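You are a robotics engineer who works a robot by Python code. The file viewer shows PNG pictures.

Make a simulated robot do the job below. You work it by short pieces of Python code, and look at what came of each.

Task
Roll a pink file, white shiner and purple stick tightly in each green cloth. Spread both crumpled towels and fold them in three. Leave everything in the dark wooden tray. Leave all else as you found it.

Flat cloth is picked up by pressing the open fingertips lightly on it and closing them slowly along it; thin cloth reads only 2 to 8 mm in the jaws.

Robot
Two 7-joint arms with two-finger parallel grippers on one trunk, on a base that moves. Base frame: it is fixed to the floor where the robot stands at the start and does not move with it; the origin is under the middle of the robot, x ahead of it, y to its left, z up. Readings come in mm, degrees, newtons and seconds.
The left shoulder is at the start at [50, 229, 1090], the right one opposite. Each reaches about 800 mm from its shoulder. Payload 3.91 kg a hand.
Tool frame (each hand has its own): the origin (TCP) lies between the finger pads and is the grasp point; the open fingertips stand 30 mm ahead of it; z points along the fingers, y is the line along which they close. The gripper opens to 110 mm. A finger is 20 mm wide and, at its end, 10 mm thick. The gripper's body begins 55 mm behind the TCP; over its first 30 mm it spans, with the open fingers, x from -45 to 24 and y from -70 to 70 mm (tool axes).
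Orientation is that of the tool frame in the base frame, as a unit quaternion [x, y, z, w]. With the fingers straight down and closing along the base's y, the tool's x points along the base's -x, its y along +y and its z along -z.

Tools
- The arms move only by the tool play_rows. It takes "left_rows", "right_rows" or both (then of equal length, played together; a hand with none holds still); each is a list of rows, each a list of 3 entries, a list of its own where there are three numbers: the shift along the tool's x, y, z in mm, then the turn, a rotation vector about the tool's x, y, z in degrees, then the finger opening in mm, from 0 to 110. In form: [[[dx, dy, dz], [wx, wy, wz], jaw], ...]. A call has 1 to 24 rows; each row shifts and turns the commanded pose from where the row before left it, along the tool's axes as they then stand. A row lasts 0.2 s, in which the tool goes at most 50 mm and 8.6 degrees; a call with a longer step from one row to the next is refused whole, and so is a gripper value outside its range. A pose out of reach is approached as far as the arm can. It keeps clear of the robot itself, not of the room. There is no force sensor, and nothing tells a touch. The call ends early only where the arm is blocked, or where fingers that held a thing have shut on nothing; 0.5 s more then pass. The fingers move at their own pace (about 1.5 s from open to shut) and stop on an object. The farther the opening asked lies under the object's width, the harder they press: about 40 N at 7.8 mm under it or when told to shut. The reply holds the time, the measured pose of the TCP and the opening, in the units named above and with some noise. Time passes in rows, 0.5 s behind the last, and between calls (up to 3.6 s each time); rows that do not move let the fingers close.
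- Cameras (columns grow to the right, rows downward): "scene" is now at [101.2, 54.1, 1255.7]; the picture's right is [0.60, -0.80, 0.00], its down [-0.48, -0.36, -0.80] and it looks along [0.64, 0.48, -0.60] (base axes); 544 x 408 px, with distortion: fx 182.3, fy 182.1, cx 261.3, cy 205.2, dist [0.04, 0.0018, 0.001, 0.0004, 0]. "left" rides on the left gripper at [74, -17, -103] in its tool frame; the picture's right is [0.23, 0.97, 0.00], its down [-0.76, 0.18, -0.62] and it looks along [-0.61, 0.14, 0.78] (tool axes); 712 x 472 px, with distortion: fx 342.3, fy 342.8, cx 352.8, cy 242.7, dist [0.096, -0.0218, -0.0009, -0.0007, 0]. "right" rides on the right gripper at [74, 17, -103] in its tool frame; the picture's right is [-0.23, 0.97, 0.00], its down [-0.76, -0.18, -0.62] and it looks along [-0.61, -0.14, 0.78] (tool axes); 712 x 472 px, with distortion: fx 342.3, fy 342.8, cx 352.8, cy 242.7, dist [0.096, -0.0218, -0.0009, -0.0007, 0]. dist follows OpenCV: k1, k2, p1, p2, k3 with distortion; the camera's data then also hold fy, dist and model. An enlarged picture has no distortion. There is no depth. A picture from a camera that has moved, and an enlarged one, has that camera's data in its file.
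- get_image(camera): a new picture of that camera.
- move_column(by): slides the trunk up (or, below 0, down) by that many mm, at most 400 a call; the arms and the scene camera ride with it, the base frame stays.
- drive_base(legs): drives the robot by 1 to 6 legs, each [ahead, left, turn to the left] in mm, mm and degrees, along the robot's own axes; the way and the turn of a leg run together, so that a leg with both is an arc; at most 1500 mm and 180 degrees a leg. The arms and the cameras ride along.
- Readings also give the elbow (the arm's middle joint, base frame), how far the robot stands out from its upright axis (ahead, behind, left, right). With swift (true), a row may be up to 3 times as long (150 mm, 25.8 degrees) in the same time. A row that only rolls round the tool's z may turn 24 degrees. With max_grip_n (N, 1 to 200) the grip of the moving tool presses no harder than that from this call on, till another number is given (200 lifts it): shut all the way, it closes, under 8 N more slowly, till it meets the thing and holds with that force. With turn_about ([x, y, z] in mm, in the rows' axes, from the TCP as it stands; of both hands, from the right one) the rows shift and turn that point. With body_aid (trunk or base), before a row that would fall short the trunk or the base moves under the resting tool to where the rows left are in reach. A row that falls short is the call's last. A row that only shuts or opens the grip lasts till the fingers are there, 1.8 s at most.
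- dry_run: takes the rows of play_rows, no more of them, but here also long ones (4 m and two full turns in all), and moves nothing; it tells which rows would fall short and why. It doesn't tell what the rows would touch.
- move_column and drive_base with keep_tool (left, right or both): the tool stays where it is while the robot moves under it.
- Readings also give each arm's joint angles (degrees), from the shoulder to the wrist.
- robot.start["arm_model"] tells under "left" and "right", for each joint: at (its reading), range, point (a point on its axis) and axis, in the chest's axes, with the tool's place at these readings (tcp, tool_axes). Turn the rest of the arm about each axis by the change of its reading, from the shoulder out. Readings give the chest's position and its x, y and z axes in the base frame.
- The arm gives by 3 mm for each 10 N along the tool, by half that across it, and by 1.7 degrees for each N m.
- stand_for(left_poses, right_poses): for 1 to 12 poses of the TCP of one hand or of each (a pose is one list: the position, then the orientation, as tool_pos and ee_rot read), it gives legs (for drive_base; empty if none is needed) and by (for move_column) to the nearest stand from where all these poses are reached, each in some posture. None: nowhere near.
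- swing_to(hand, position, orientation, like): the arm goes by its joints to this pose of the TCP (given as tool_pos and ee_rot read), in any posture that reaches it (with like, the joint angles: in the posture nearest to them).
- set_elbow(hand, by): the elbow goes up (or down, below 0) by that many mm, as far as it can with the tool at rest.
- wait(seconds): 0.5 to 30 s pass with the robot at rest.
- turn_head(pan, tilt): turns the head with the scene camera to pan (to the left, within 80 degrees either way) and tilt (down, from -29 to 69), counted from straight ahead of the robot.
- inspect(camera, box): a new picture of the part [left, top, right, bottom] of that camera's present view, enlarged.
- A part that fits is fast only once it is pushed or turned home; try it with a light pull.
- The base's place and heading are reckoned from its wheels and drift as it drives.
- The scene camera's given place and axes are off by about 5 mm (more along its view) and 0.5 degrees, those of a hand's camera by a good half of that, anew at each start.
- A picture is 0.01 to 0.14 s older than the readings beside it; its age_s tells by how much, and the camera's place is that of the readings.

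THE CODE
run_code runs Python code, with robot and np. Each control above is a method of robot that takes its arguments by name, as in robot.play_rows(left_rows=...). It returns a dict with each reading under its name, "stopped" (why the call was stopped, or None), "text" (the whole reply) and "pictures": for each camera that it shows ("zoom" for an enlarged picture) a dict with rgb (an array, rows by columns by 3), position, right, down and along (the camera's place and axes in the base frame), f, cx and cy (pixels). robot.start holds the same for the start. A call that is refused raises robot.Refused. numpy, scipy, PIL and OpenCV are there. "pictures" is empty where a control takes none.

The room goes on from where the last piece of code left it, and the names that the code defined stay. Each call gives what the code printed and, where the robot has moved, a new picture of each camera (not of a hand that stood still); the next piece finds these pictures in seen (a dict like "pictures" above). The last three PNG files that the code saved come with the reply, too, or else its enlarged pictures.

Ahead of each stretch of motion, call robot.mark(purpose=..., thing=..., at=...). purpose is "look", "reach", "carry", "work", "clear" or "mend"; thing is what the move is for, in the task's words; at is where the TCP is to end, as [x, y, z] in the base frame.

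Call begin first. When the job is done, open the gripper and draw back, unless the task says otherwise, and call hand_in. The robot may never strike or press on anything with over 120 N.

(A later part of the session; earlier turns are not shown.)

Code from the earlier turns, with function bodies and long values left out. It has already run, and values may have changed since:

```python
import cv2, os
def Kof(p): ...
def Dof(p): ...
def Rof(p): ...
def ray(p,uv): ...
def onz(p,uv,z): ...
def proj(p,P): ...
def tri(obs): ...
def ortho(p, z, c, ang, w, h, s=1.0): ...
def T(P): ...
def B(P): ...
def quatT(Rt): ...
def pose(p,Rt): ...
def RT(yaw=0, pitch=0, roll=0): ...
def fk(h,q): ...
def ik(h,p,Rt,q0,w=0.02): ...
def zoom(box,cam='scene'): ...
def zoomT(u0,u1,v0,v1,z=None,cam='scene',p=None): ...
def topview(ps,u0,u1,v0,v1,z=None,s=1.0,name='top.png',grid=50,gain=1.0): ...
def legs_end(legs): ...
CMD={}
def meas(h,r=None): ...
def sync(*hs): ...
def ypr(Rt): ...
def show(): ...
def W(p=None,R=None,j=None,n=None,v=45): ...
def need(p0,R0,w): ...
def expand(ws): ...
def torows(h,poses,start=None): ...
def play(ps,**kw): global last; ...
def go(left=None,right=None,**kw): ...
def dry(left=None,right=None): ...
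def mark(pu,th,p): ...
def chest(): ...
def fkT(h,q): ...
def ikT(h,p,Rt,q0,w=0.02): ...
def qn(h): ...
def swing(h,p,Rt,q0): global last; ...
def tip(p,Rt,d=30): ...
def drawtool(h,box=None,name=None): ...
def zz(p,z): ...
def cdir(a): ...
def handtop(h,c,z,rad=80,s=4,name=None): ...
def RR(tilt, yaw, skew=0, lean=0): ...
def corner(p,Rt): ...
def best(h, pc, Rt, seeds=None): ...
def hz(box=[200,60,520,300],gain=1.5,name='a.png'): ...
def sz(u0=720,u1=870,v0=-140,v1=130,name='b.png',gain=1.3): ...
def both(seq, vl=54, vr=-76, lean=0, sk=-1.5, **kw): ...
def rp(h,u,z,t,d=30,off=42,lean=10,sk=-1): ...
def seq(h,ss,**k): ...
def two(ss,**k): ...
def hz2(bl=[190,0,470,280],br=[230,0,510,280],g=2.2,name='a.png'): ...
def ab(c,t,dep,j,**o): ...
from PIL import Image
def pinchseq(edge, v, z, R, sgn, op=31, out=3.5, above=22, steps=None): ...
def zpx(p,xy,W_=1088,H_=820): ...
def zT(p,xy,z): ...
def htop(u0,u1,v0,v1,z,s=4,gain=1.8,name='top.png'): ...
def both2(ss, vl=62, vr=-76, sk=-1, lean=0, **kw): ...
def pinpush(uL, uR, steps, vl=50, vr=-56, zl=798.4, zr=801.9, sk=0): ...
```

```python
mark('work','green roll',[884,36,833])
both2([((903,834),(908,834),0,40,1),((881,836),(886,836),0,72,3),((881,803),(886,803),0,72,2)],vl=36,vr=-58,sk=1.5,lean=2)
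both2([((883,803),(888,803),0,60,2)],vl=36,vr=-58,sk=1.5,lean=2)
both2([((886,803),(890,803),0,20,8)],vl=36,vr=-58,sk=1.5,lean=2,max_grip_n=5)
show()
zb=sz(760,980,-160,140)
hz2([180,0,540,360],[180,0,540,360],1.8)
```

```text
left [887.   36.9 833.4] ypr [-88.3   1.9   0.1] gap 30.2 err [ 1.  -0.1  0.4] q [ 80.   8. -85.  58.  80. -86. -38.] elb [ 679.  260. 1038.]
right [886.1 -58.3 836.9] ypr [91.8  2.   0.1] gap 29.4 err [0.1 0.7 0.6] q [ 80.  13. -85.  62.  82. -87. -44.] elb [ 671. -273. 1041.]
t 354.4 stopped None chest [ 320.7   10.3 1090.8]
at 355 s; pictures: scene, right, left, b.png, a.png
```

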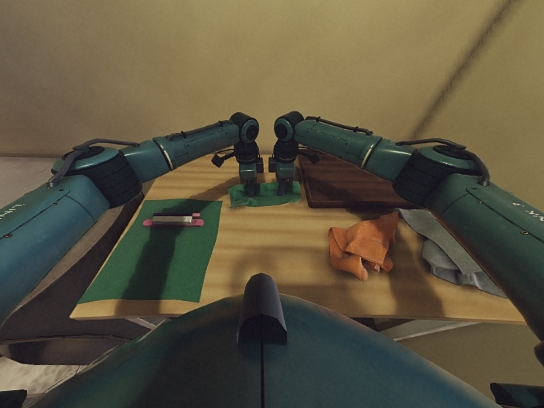

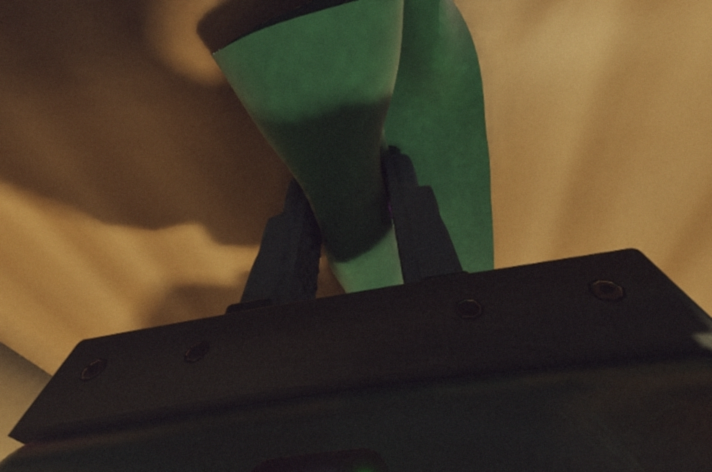

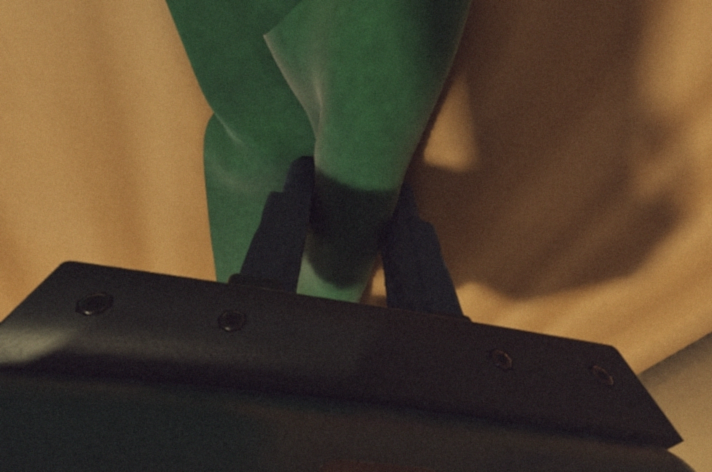

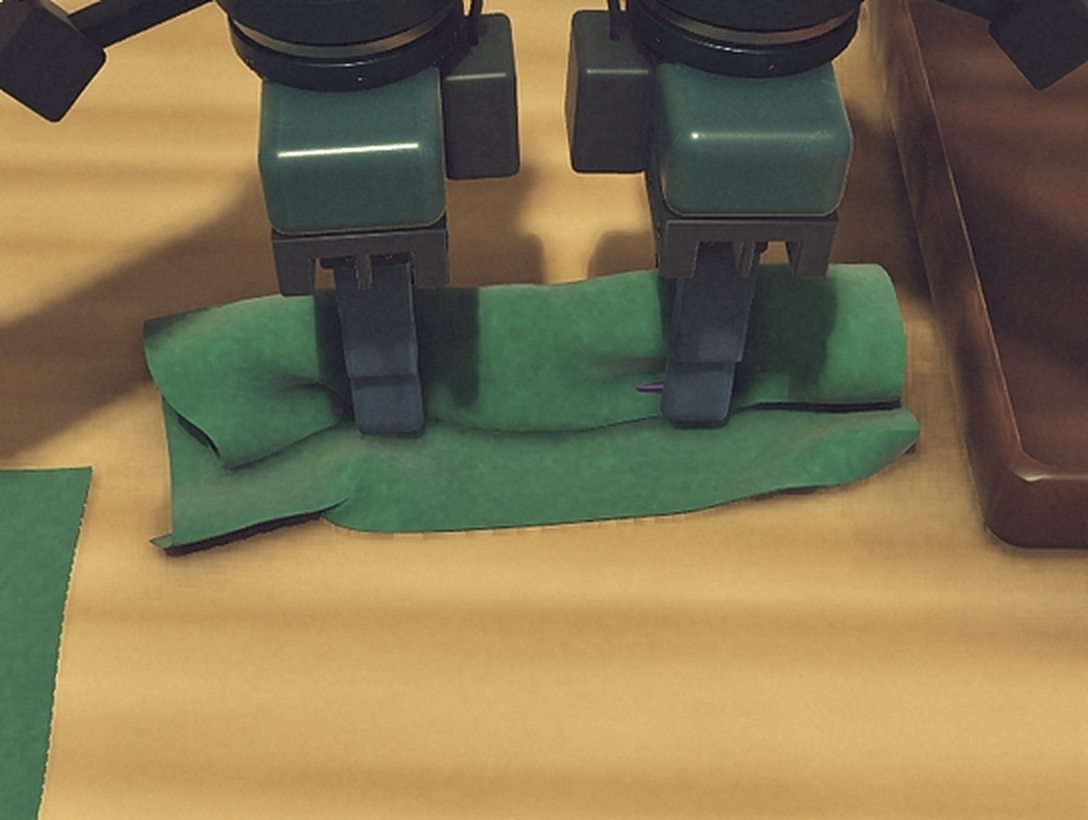

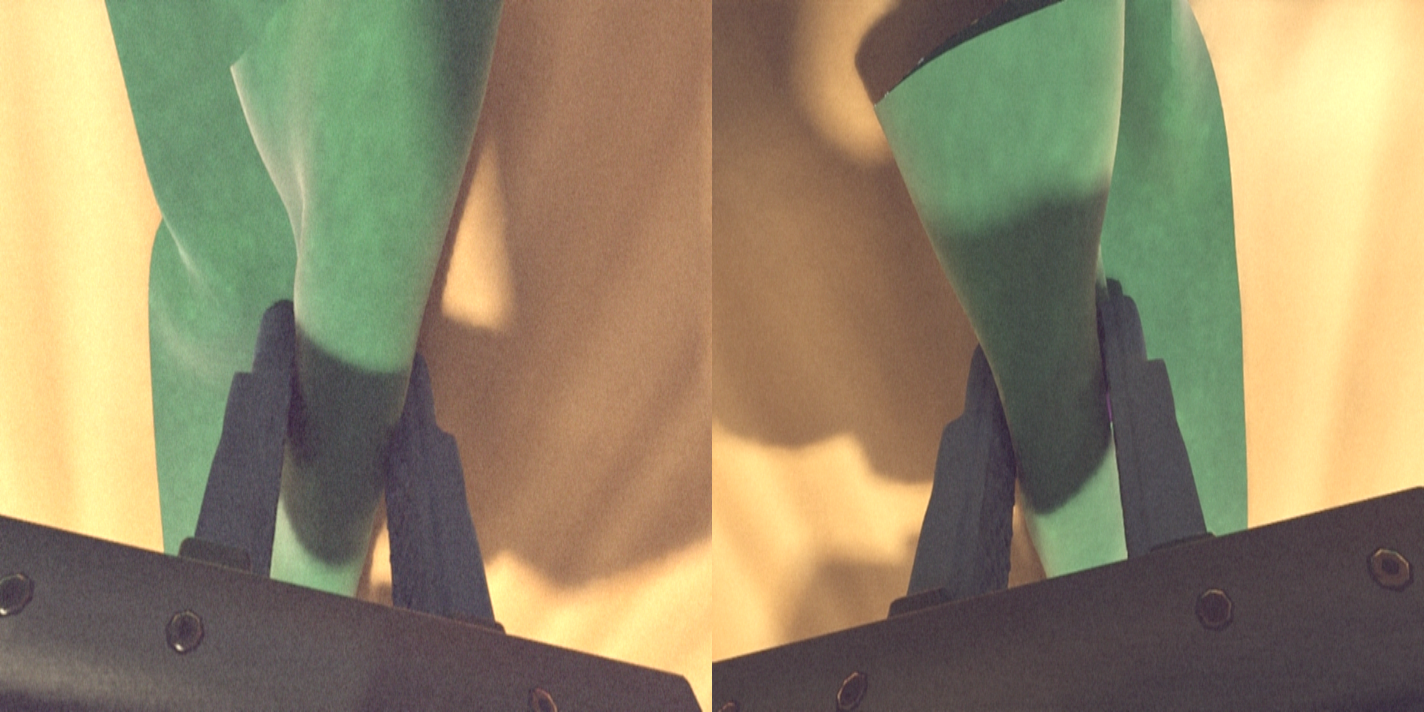

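```python
both2([((886,803),(890,803),0,50,3)],vl=36,vr=-58,sk=1.5,lean=2)
Rr=RR(0,90,2);Rl=RR(0,-90,0)
mark('reach','green roll',[884,-10,836])
go(left=[W(tip([884,40,850],Rl),Rl,50,n=1),W(tip([870,140,870],Rl),Rl,50,n=3),W(tip([850,230,880],Rl),Rl,40,n=2)],
   right=[W(tip([885,-58,842],Rr),Rr,56,n=1),W(tip([884,-30,845],Rr),Rr,60,n=3),W(tip([884,-10,845],Rr),Rr,60,n=2)])
show()
zb=sz(760,980,-160,140)
handtop('right',(880,-20),812,rad=110,s=4,name='a.png')
zt=zoomT(540,1130,-600,-130);Image.fromarray(zt['rgb']).resize((1200,900),Image.LANCZOS).save('c.png')
```

```text
left [850.5 229.9 910.1] ypr [-90.   -0.1   0.1] gap 41.1 err [ 0.5 -0.1  0.1] q [ 86.  41. -82.  85.  86. -95. -46.] elb [ 622.  425. 1074.]
right [884.2  -9.8 876. ] ypr [92.1  0.2 -0.1] gap 60.3 err [0.2 0.2 1. ] q [ 85.   5. -85.  56.  84. -91. -42.] elb [ 677. -229. 1064.]
t 362.4 stopped None chest [ 321.3   10.1 1089.4]
at 362 s; pictures: scene, right, left, b.png, a.png, c.png
```

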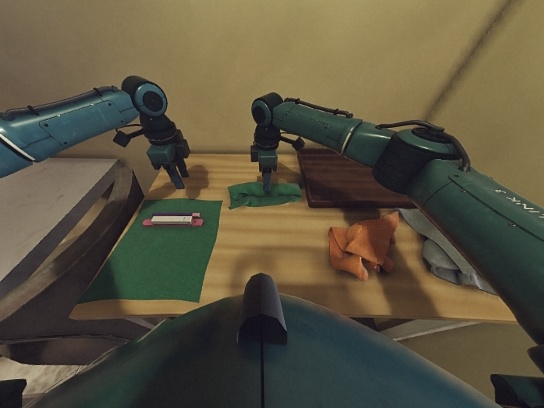

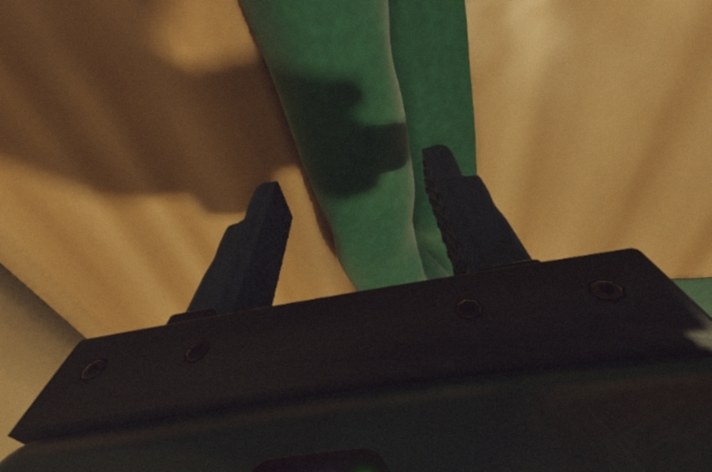

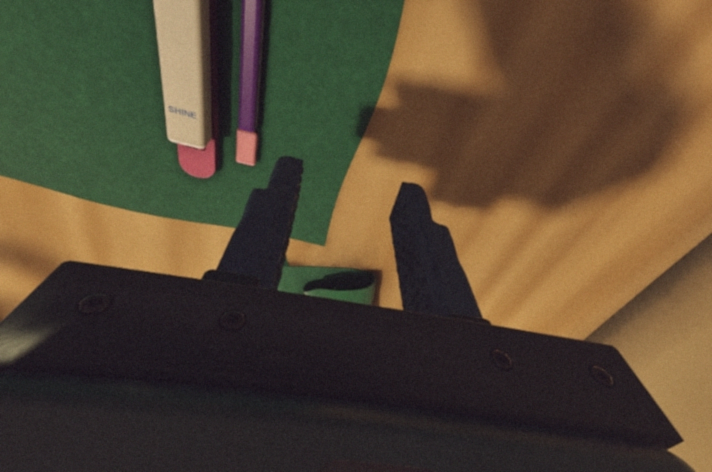

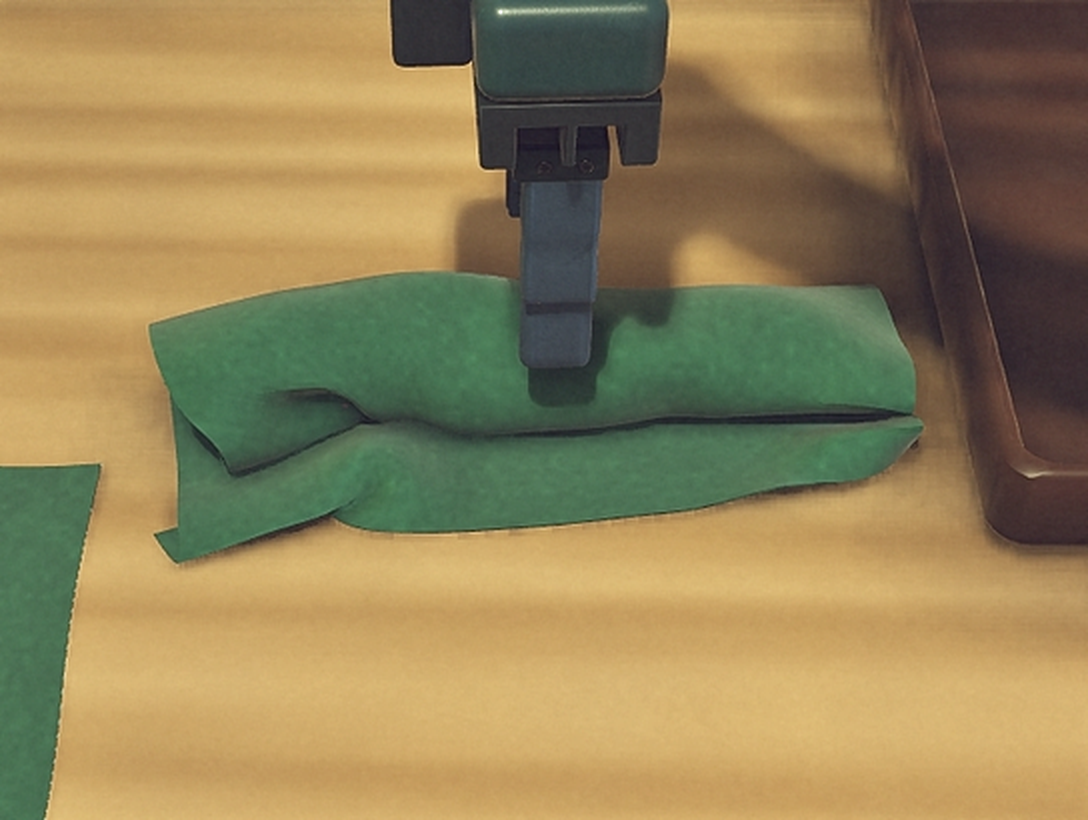

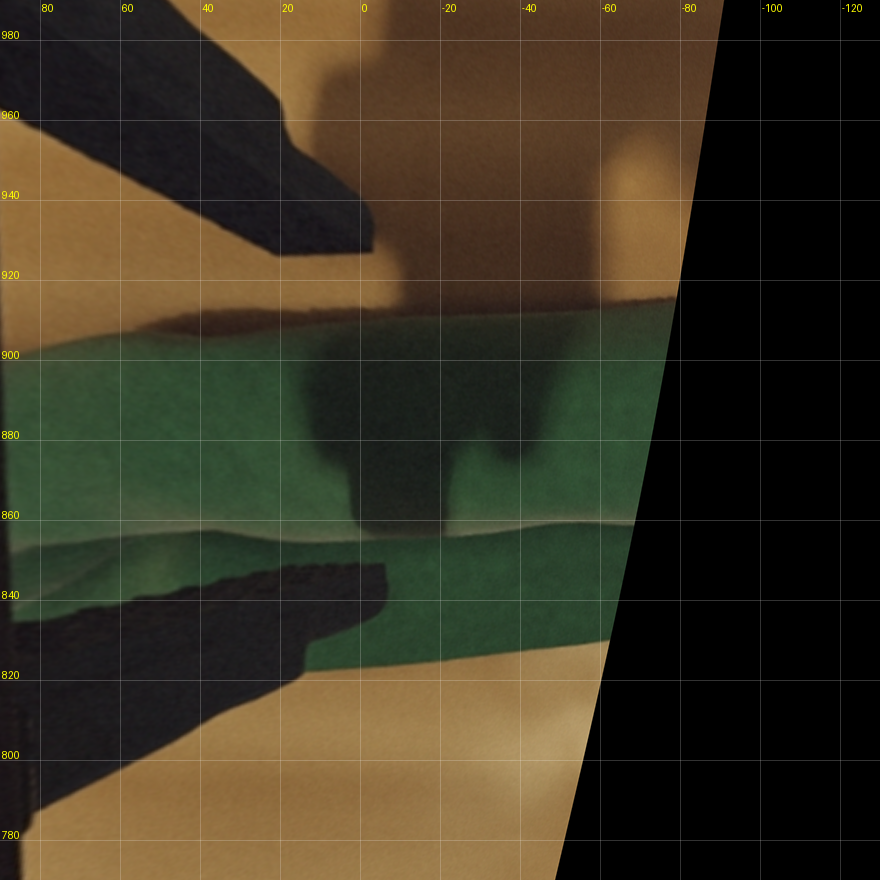

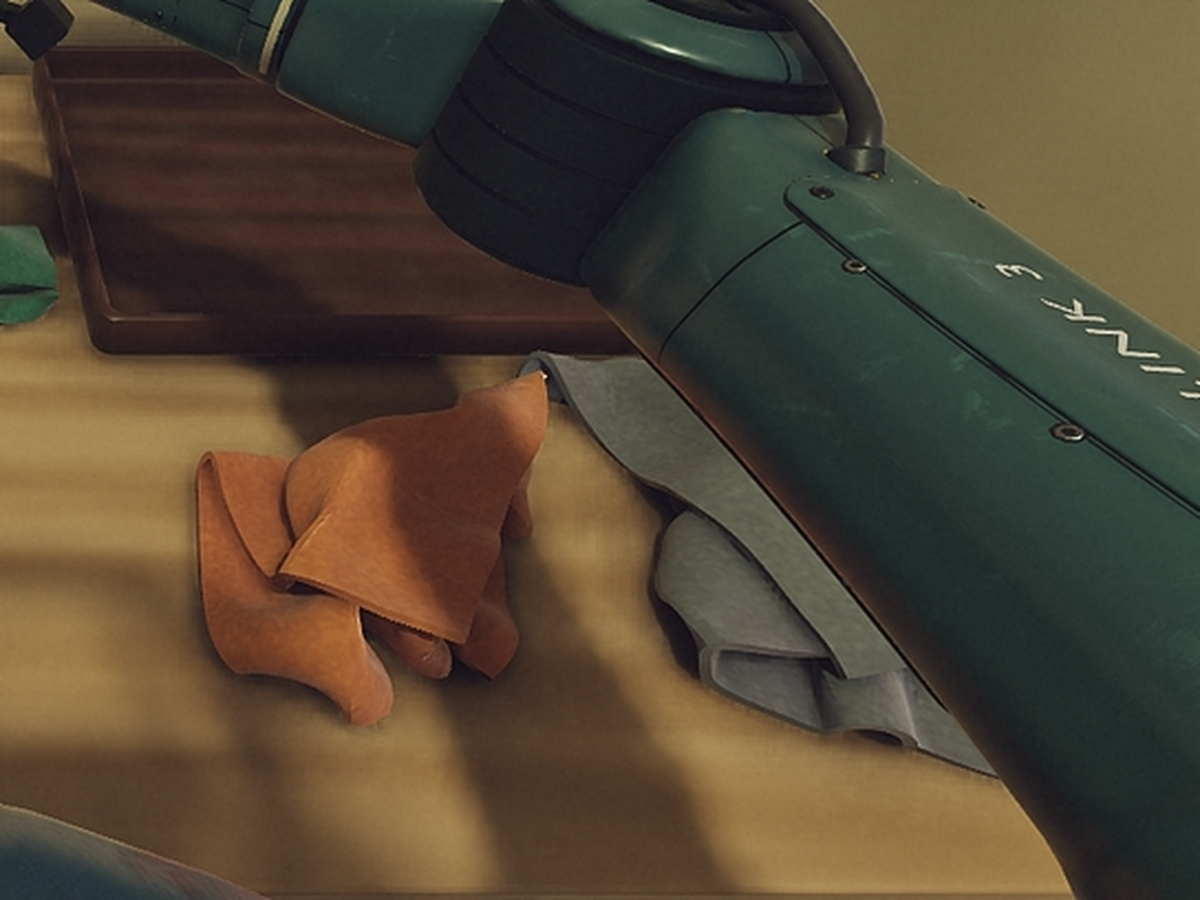

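```python
zl=zoom([270,245,410,325],'left');Image.fromarray((255*np.clip(cv2.resize(zl['rgb'],(1120,640))/255*3,0,1)**0.7).astype('u1')).save('c.png')
Rr=RR(0,90,3)
mark('reach','green roll',[883,-10,836])
go(right=[W(tip([883,-10,806],Rr),Rr,60,n=2),W(j=48,n=2)])
go(right=[W(j=24,n=8)],max_grip_n=2)
show()
zb=sz(760,980,-160,140)
```

```text
left [850.9 229.9 910.1] ypr [-89.9  -0.1   0.1] gap 41.1 err [ 0.9 -0.1  0.1] q [ 86.  41. -82.  85.  86. -95. -46.] elb [ 623.  424. 1074.]
right [882.8  -9.3 837.3] ypr [93.   0.3 -0. ] gap 33.3 err [-0.2  0.7  1.3] q [ 81.   4. -86.  55.  81. -87. -43.] elb [ 676. -227. 1044.]
t 367.5 stopped None chest [ 321.2   10.2 1089.4]
at 368 s; pictures: scene, right, c.png, b.png
```

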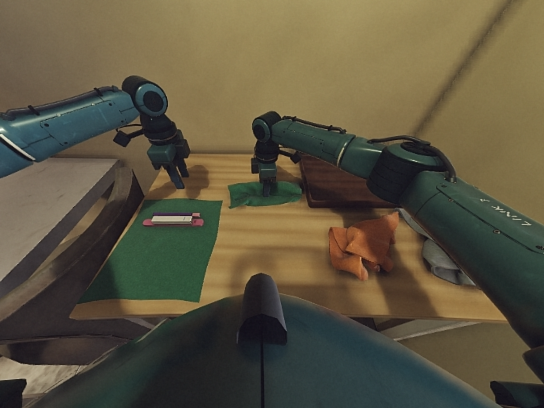

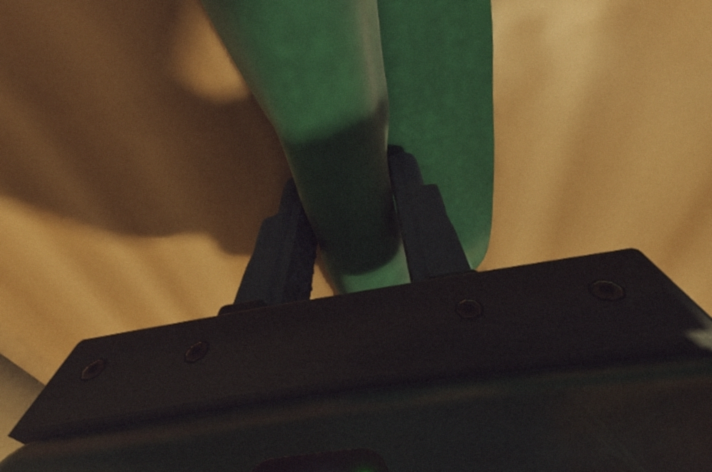

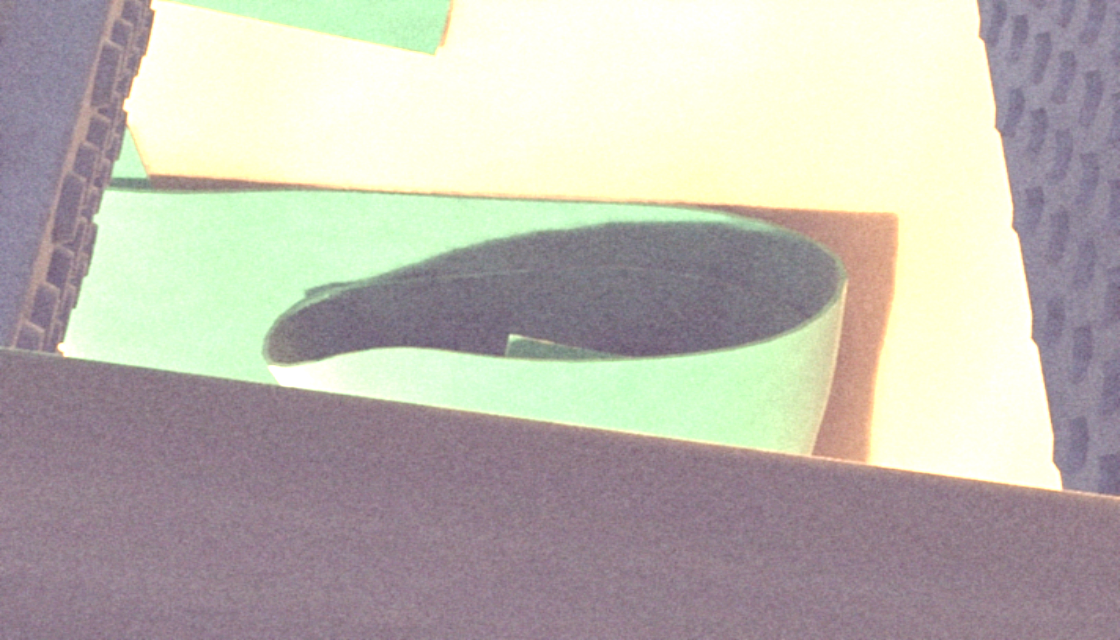

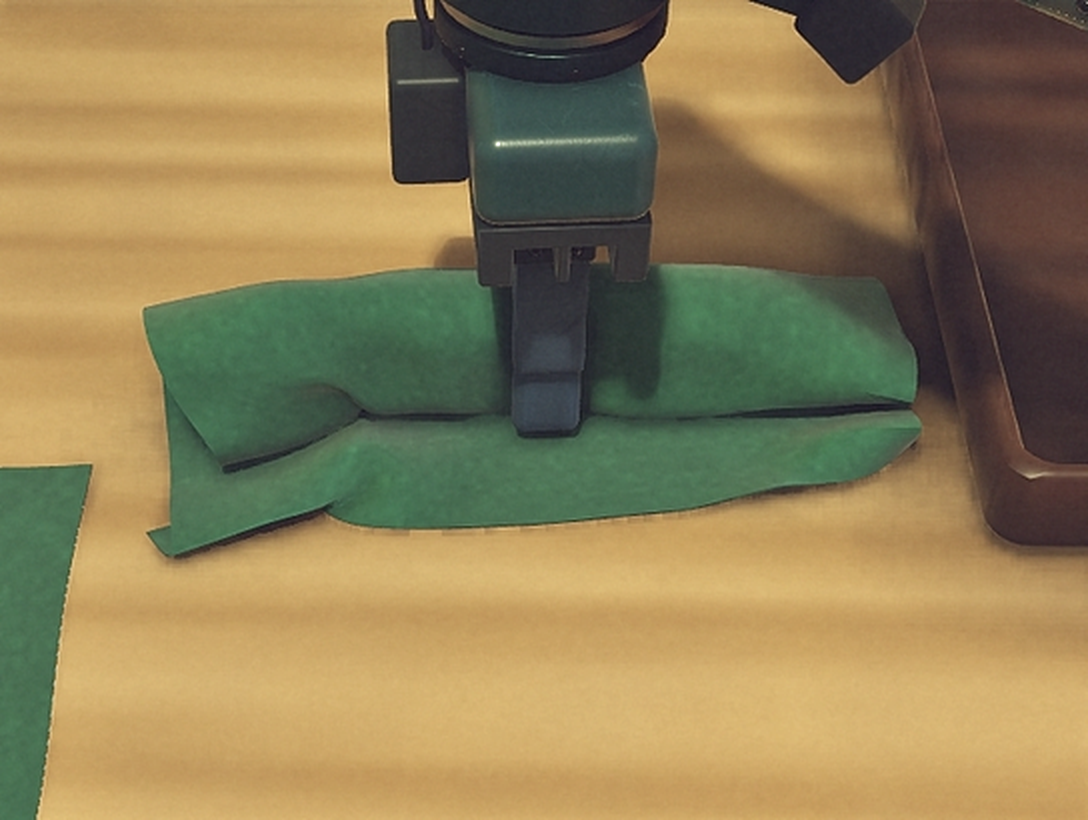

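```python
Rt=RT(-1.3,0);Rh=RT(60,0)
mark('carry','green roll',[955,-95,925])
Rw=[W(tip([886,-10,830],Rr),Rr,24,n=2),W(tip([895,-14,875],Rr),Rr,24,n=2),W(tip([915,-35,895],Rh),Rh,24,n=5),W(tip([955,-95,895],Rt),Rt,24,n=8)]
dry(right=Rw+[W(tip([960,-190,815],Rt),Rt)])
go(right=Rw)
show()
zb=sz(780,1130,-330,30)
handtop('right',(930,-140),838,rad=130,s=3.5,name='a.png')
```

```text
every row is in reach
left [850.9 229.9 910.1] ypr [-89.9  -0.1   0.1] gap 41.1 err [ 0.9 -0.1  0.1] q [ 86.  41. -82.  85.  86. -95. -46.] elb [ 623.  424. 1074.]
right [954.5 -94.1 926.1] ypr [-1. -0.  0.] gap 27.6 err [-0.5  0.9  1.1] q [ 90.   2. -81.  29.  82. -95.  28.] elb [ 678. -211. 1095.]
t 371.4 stopped None chest [ 321.2   10.3 1089.6]
at 372 s; pictures: scene, right, b.png, a.png
```

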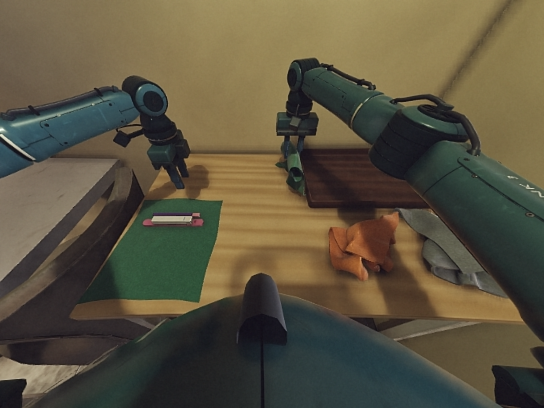

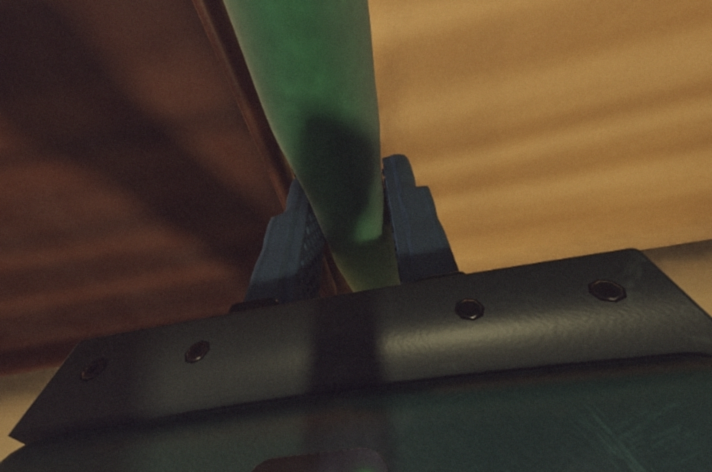

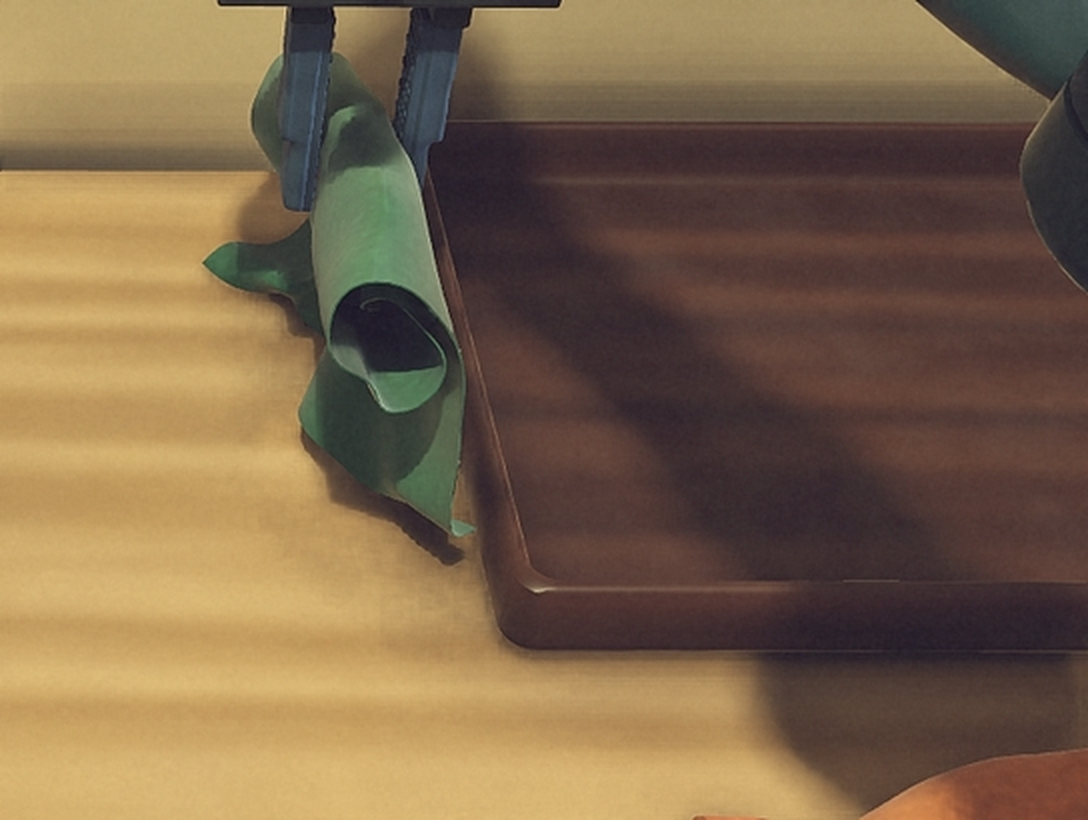

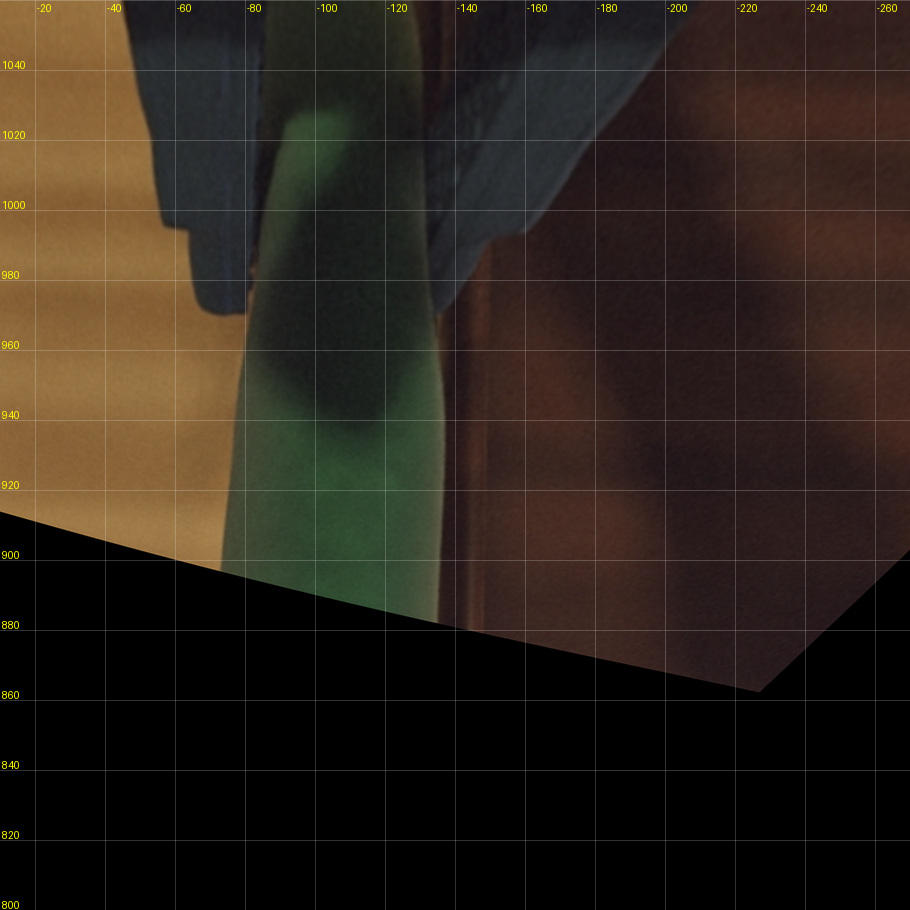

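```python
zb=sz(800,1000,-190,-40,name='c.png')
mark('carry','green roll',[958,-243,843])
go(right=[W(tip([957,-140,897],Rt),Rt,24,n=2),W(tip([958,-180,890],Rt),Rt,24,n=1),W(tip([958,-208,868],Rt),Rt,24,n=1),W(tip([958,-228,840],Rt),Rt,24,n=1),W(tip([958,-238,822],Rt),Rt,24,n=1),W(tip([958,-244,813],Rt),Rt,24,n=2)])
show()
zb=sz(780,1130,-380,-80)
handtop('right',(950,-220),815,rad=110,s=4,name='a.png')
```

```text
left [850.5 230.2 910.3] ypr [-89.9  -0.    0.3] gap 41.1 err [0.5 0.2 0.3] q [ 86.  41. -82.  85.  86. -95. -46.] elb [ 622.  424. 1074.]
right [ 958.9 -242.4  846.9] ypr [-1.3  0.3  0.2] gap 27.8 err [0.9 1.6 3.9] q [ 82.  19. -82.  36.  82. -87.  17.] elb [ 665. -306. 1054.]
t 375.4 stopped None chest [ 320.3   10.7 1090.4]
at 376 s; pictures: scene, right, c.png, b.png, a.png
```

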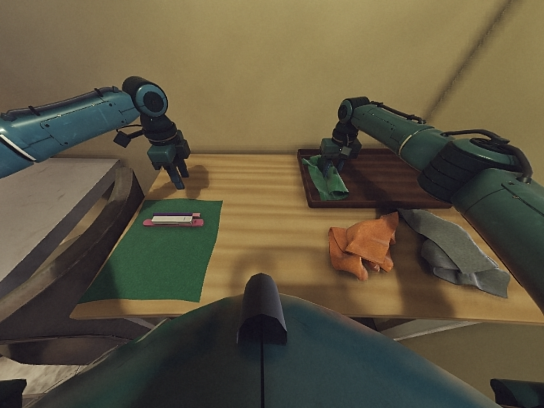

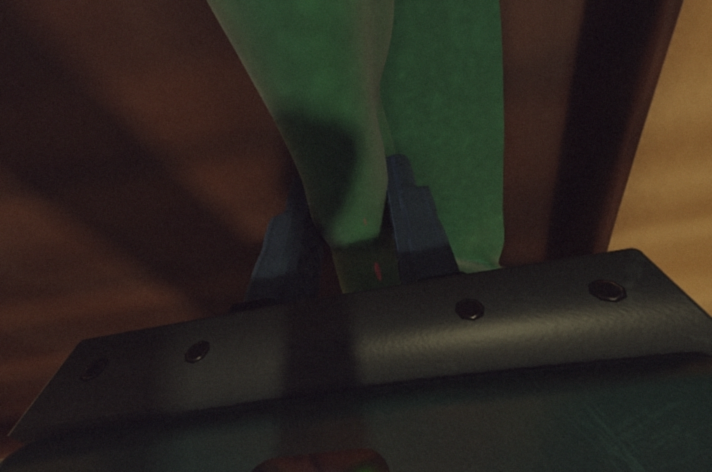

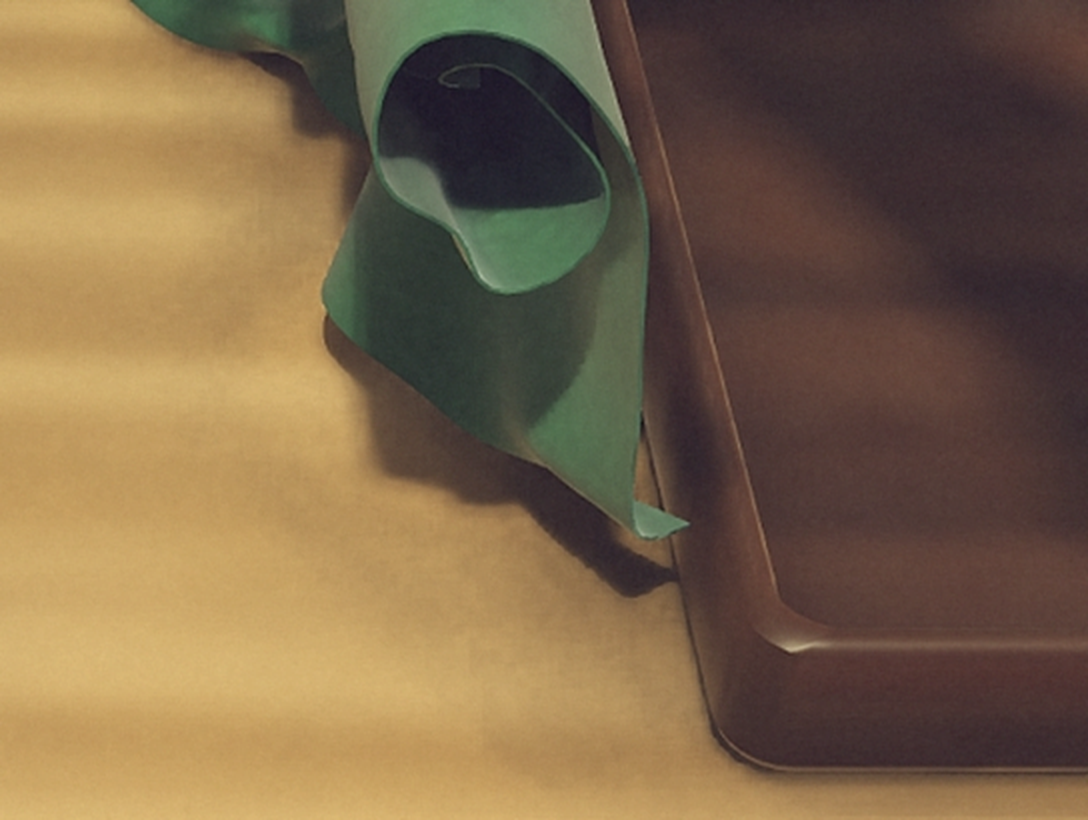

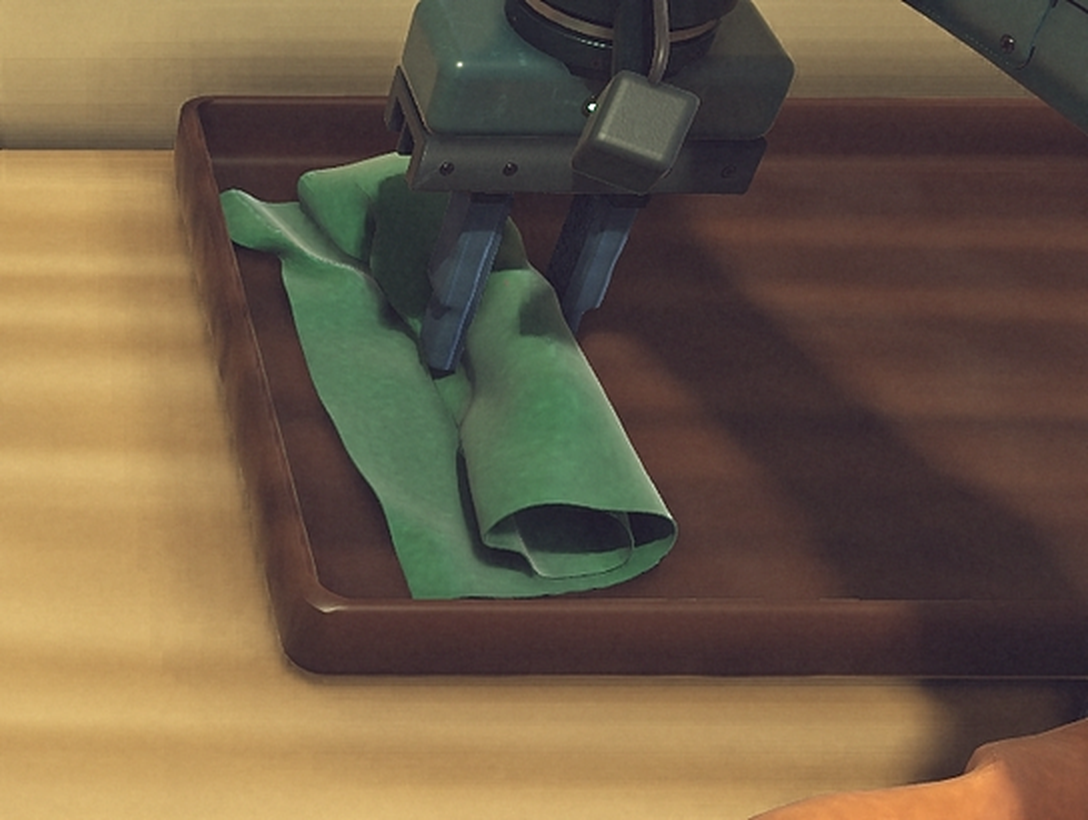

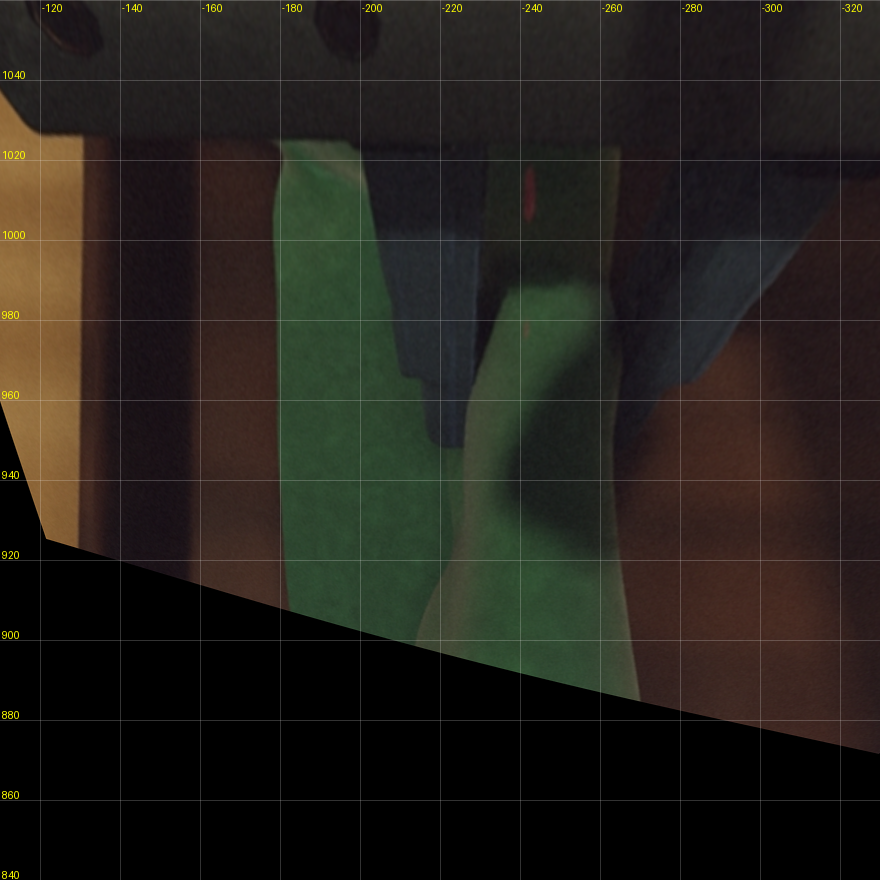

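```python
mark('clear','green roll',[955,-250,890])
go(right=[W(tip([958,-244,817],Rt),Rt,52,n=3),W(tip([958,-244,858],Rt),Rt,52,n=2)],max_grip_n=20)
show()
zb=sz(780,1130,-380,-80)
handtop('right',(960,-220),815,rad=110,s=4,name='a.png')
```

```text
left [850.9 229.9 910.1] ypr [-89.9  -0.1   0.1] gap 41.1 err [ 0.9 -0.1  0.1] q [ 86.  41. -82.  85.  86. -95. -46.] elb [ 622.  424. 1074.]
right [ 958.2 -244.1  888.8] ypr [-1.3 -0.2  0.1] gap 51.7 err [ 0.2 -0.1  0.8] q [ 86.  20. -81.  37.  81. -92.  18.] elb [ 666. -309. 1073.]
t 377.6 stopped None chest [ 321.    10.2 1090.3]
at 378 s; pictures: scene, right, b.png, a.png
```

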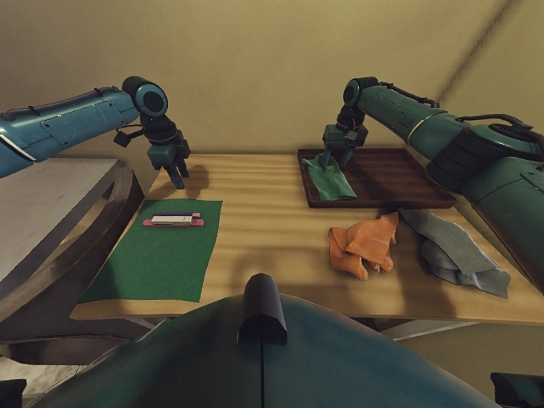

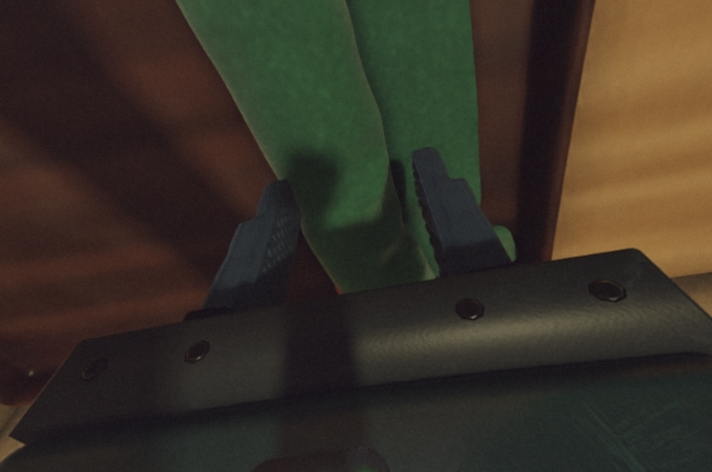

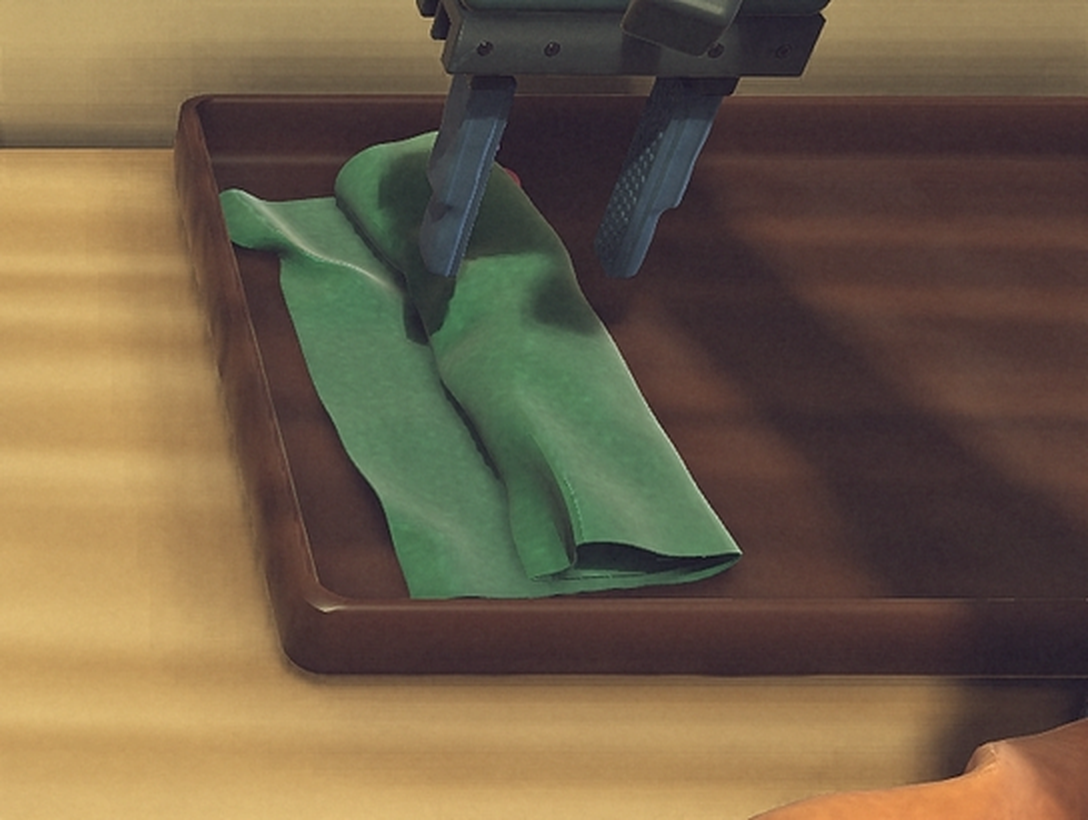

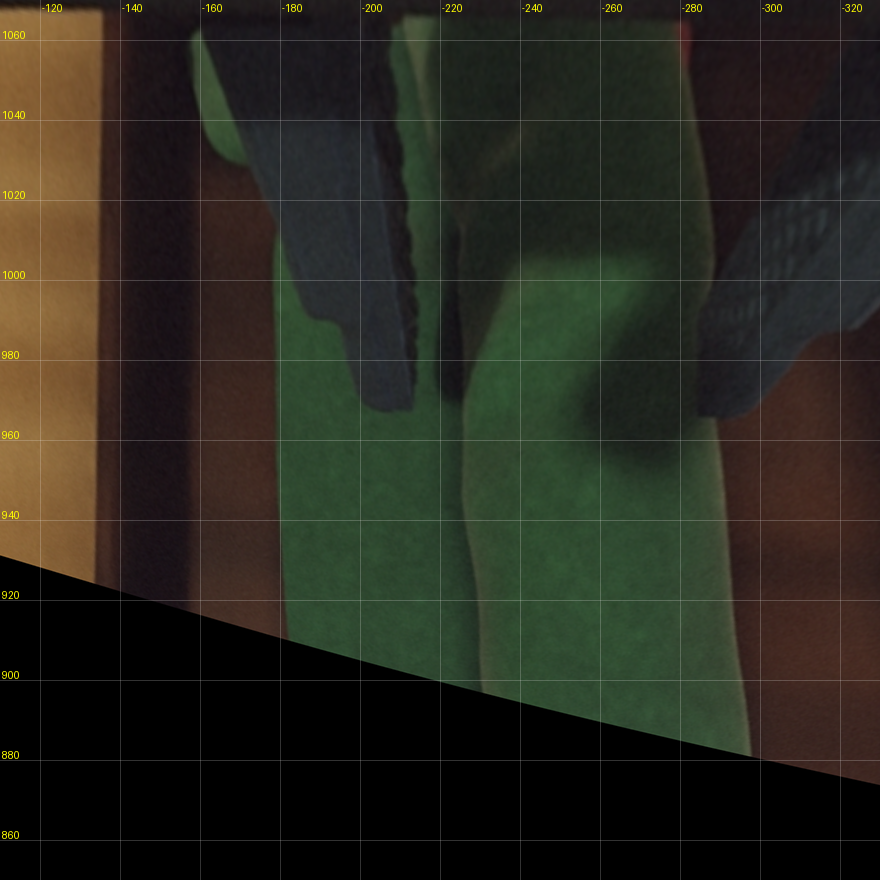

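```python
zb2=sz(980,1130,-320,-170,name='c.png',gain=1.8)
zr=zoom([270,180,470,320],'right');Image.fromarray((255*np.clip(cv2.resize(zr['rgb'],(1000,700))/255*3,0,1)**0.7).astype('u1')).save('a.png')
zb3=sz(810,900,-320,-190,name='b.png',gain=2.2)
```

```text
at 379 s; pictures: c.png, a.png, b.png
```

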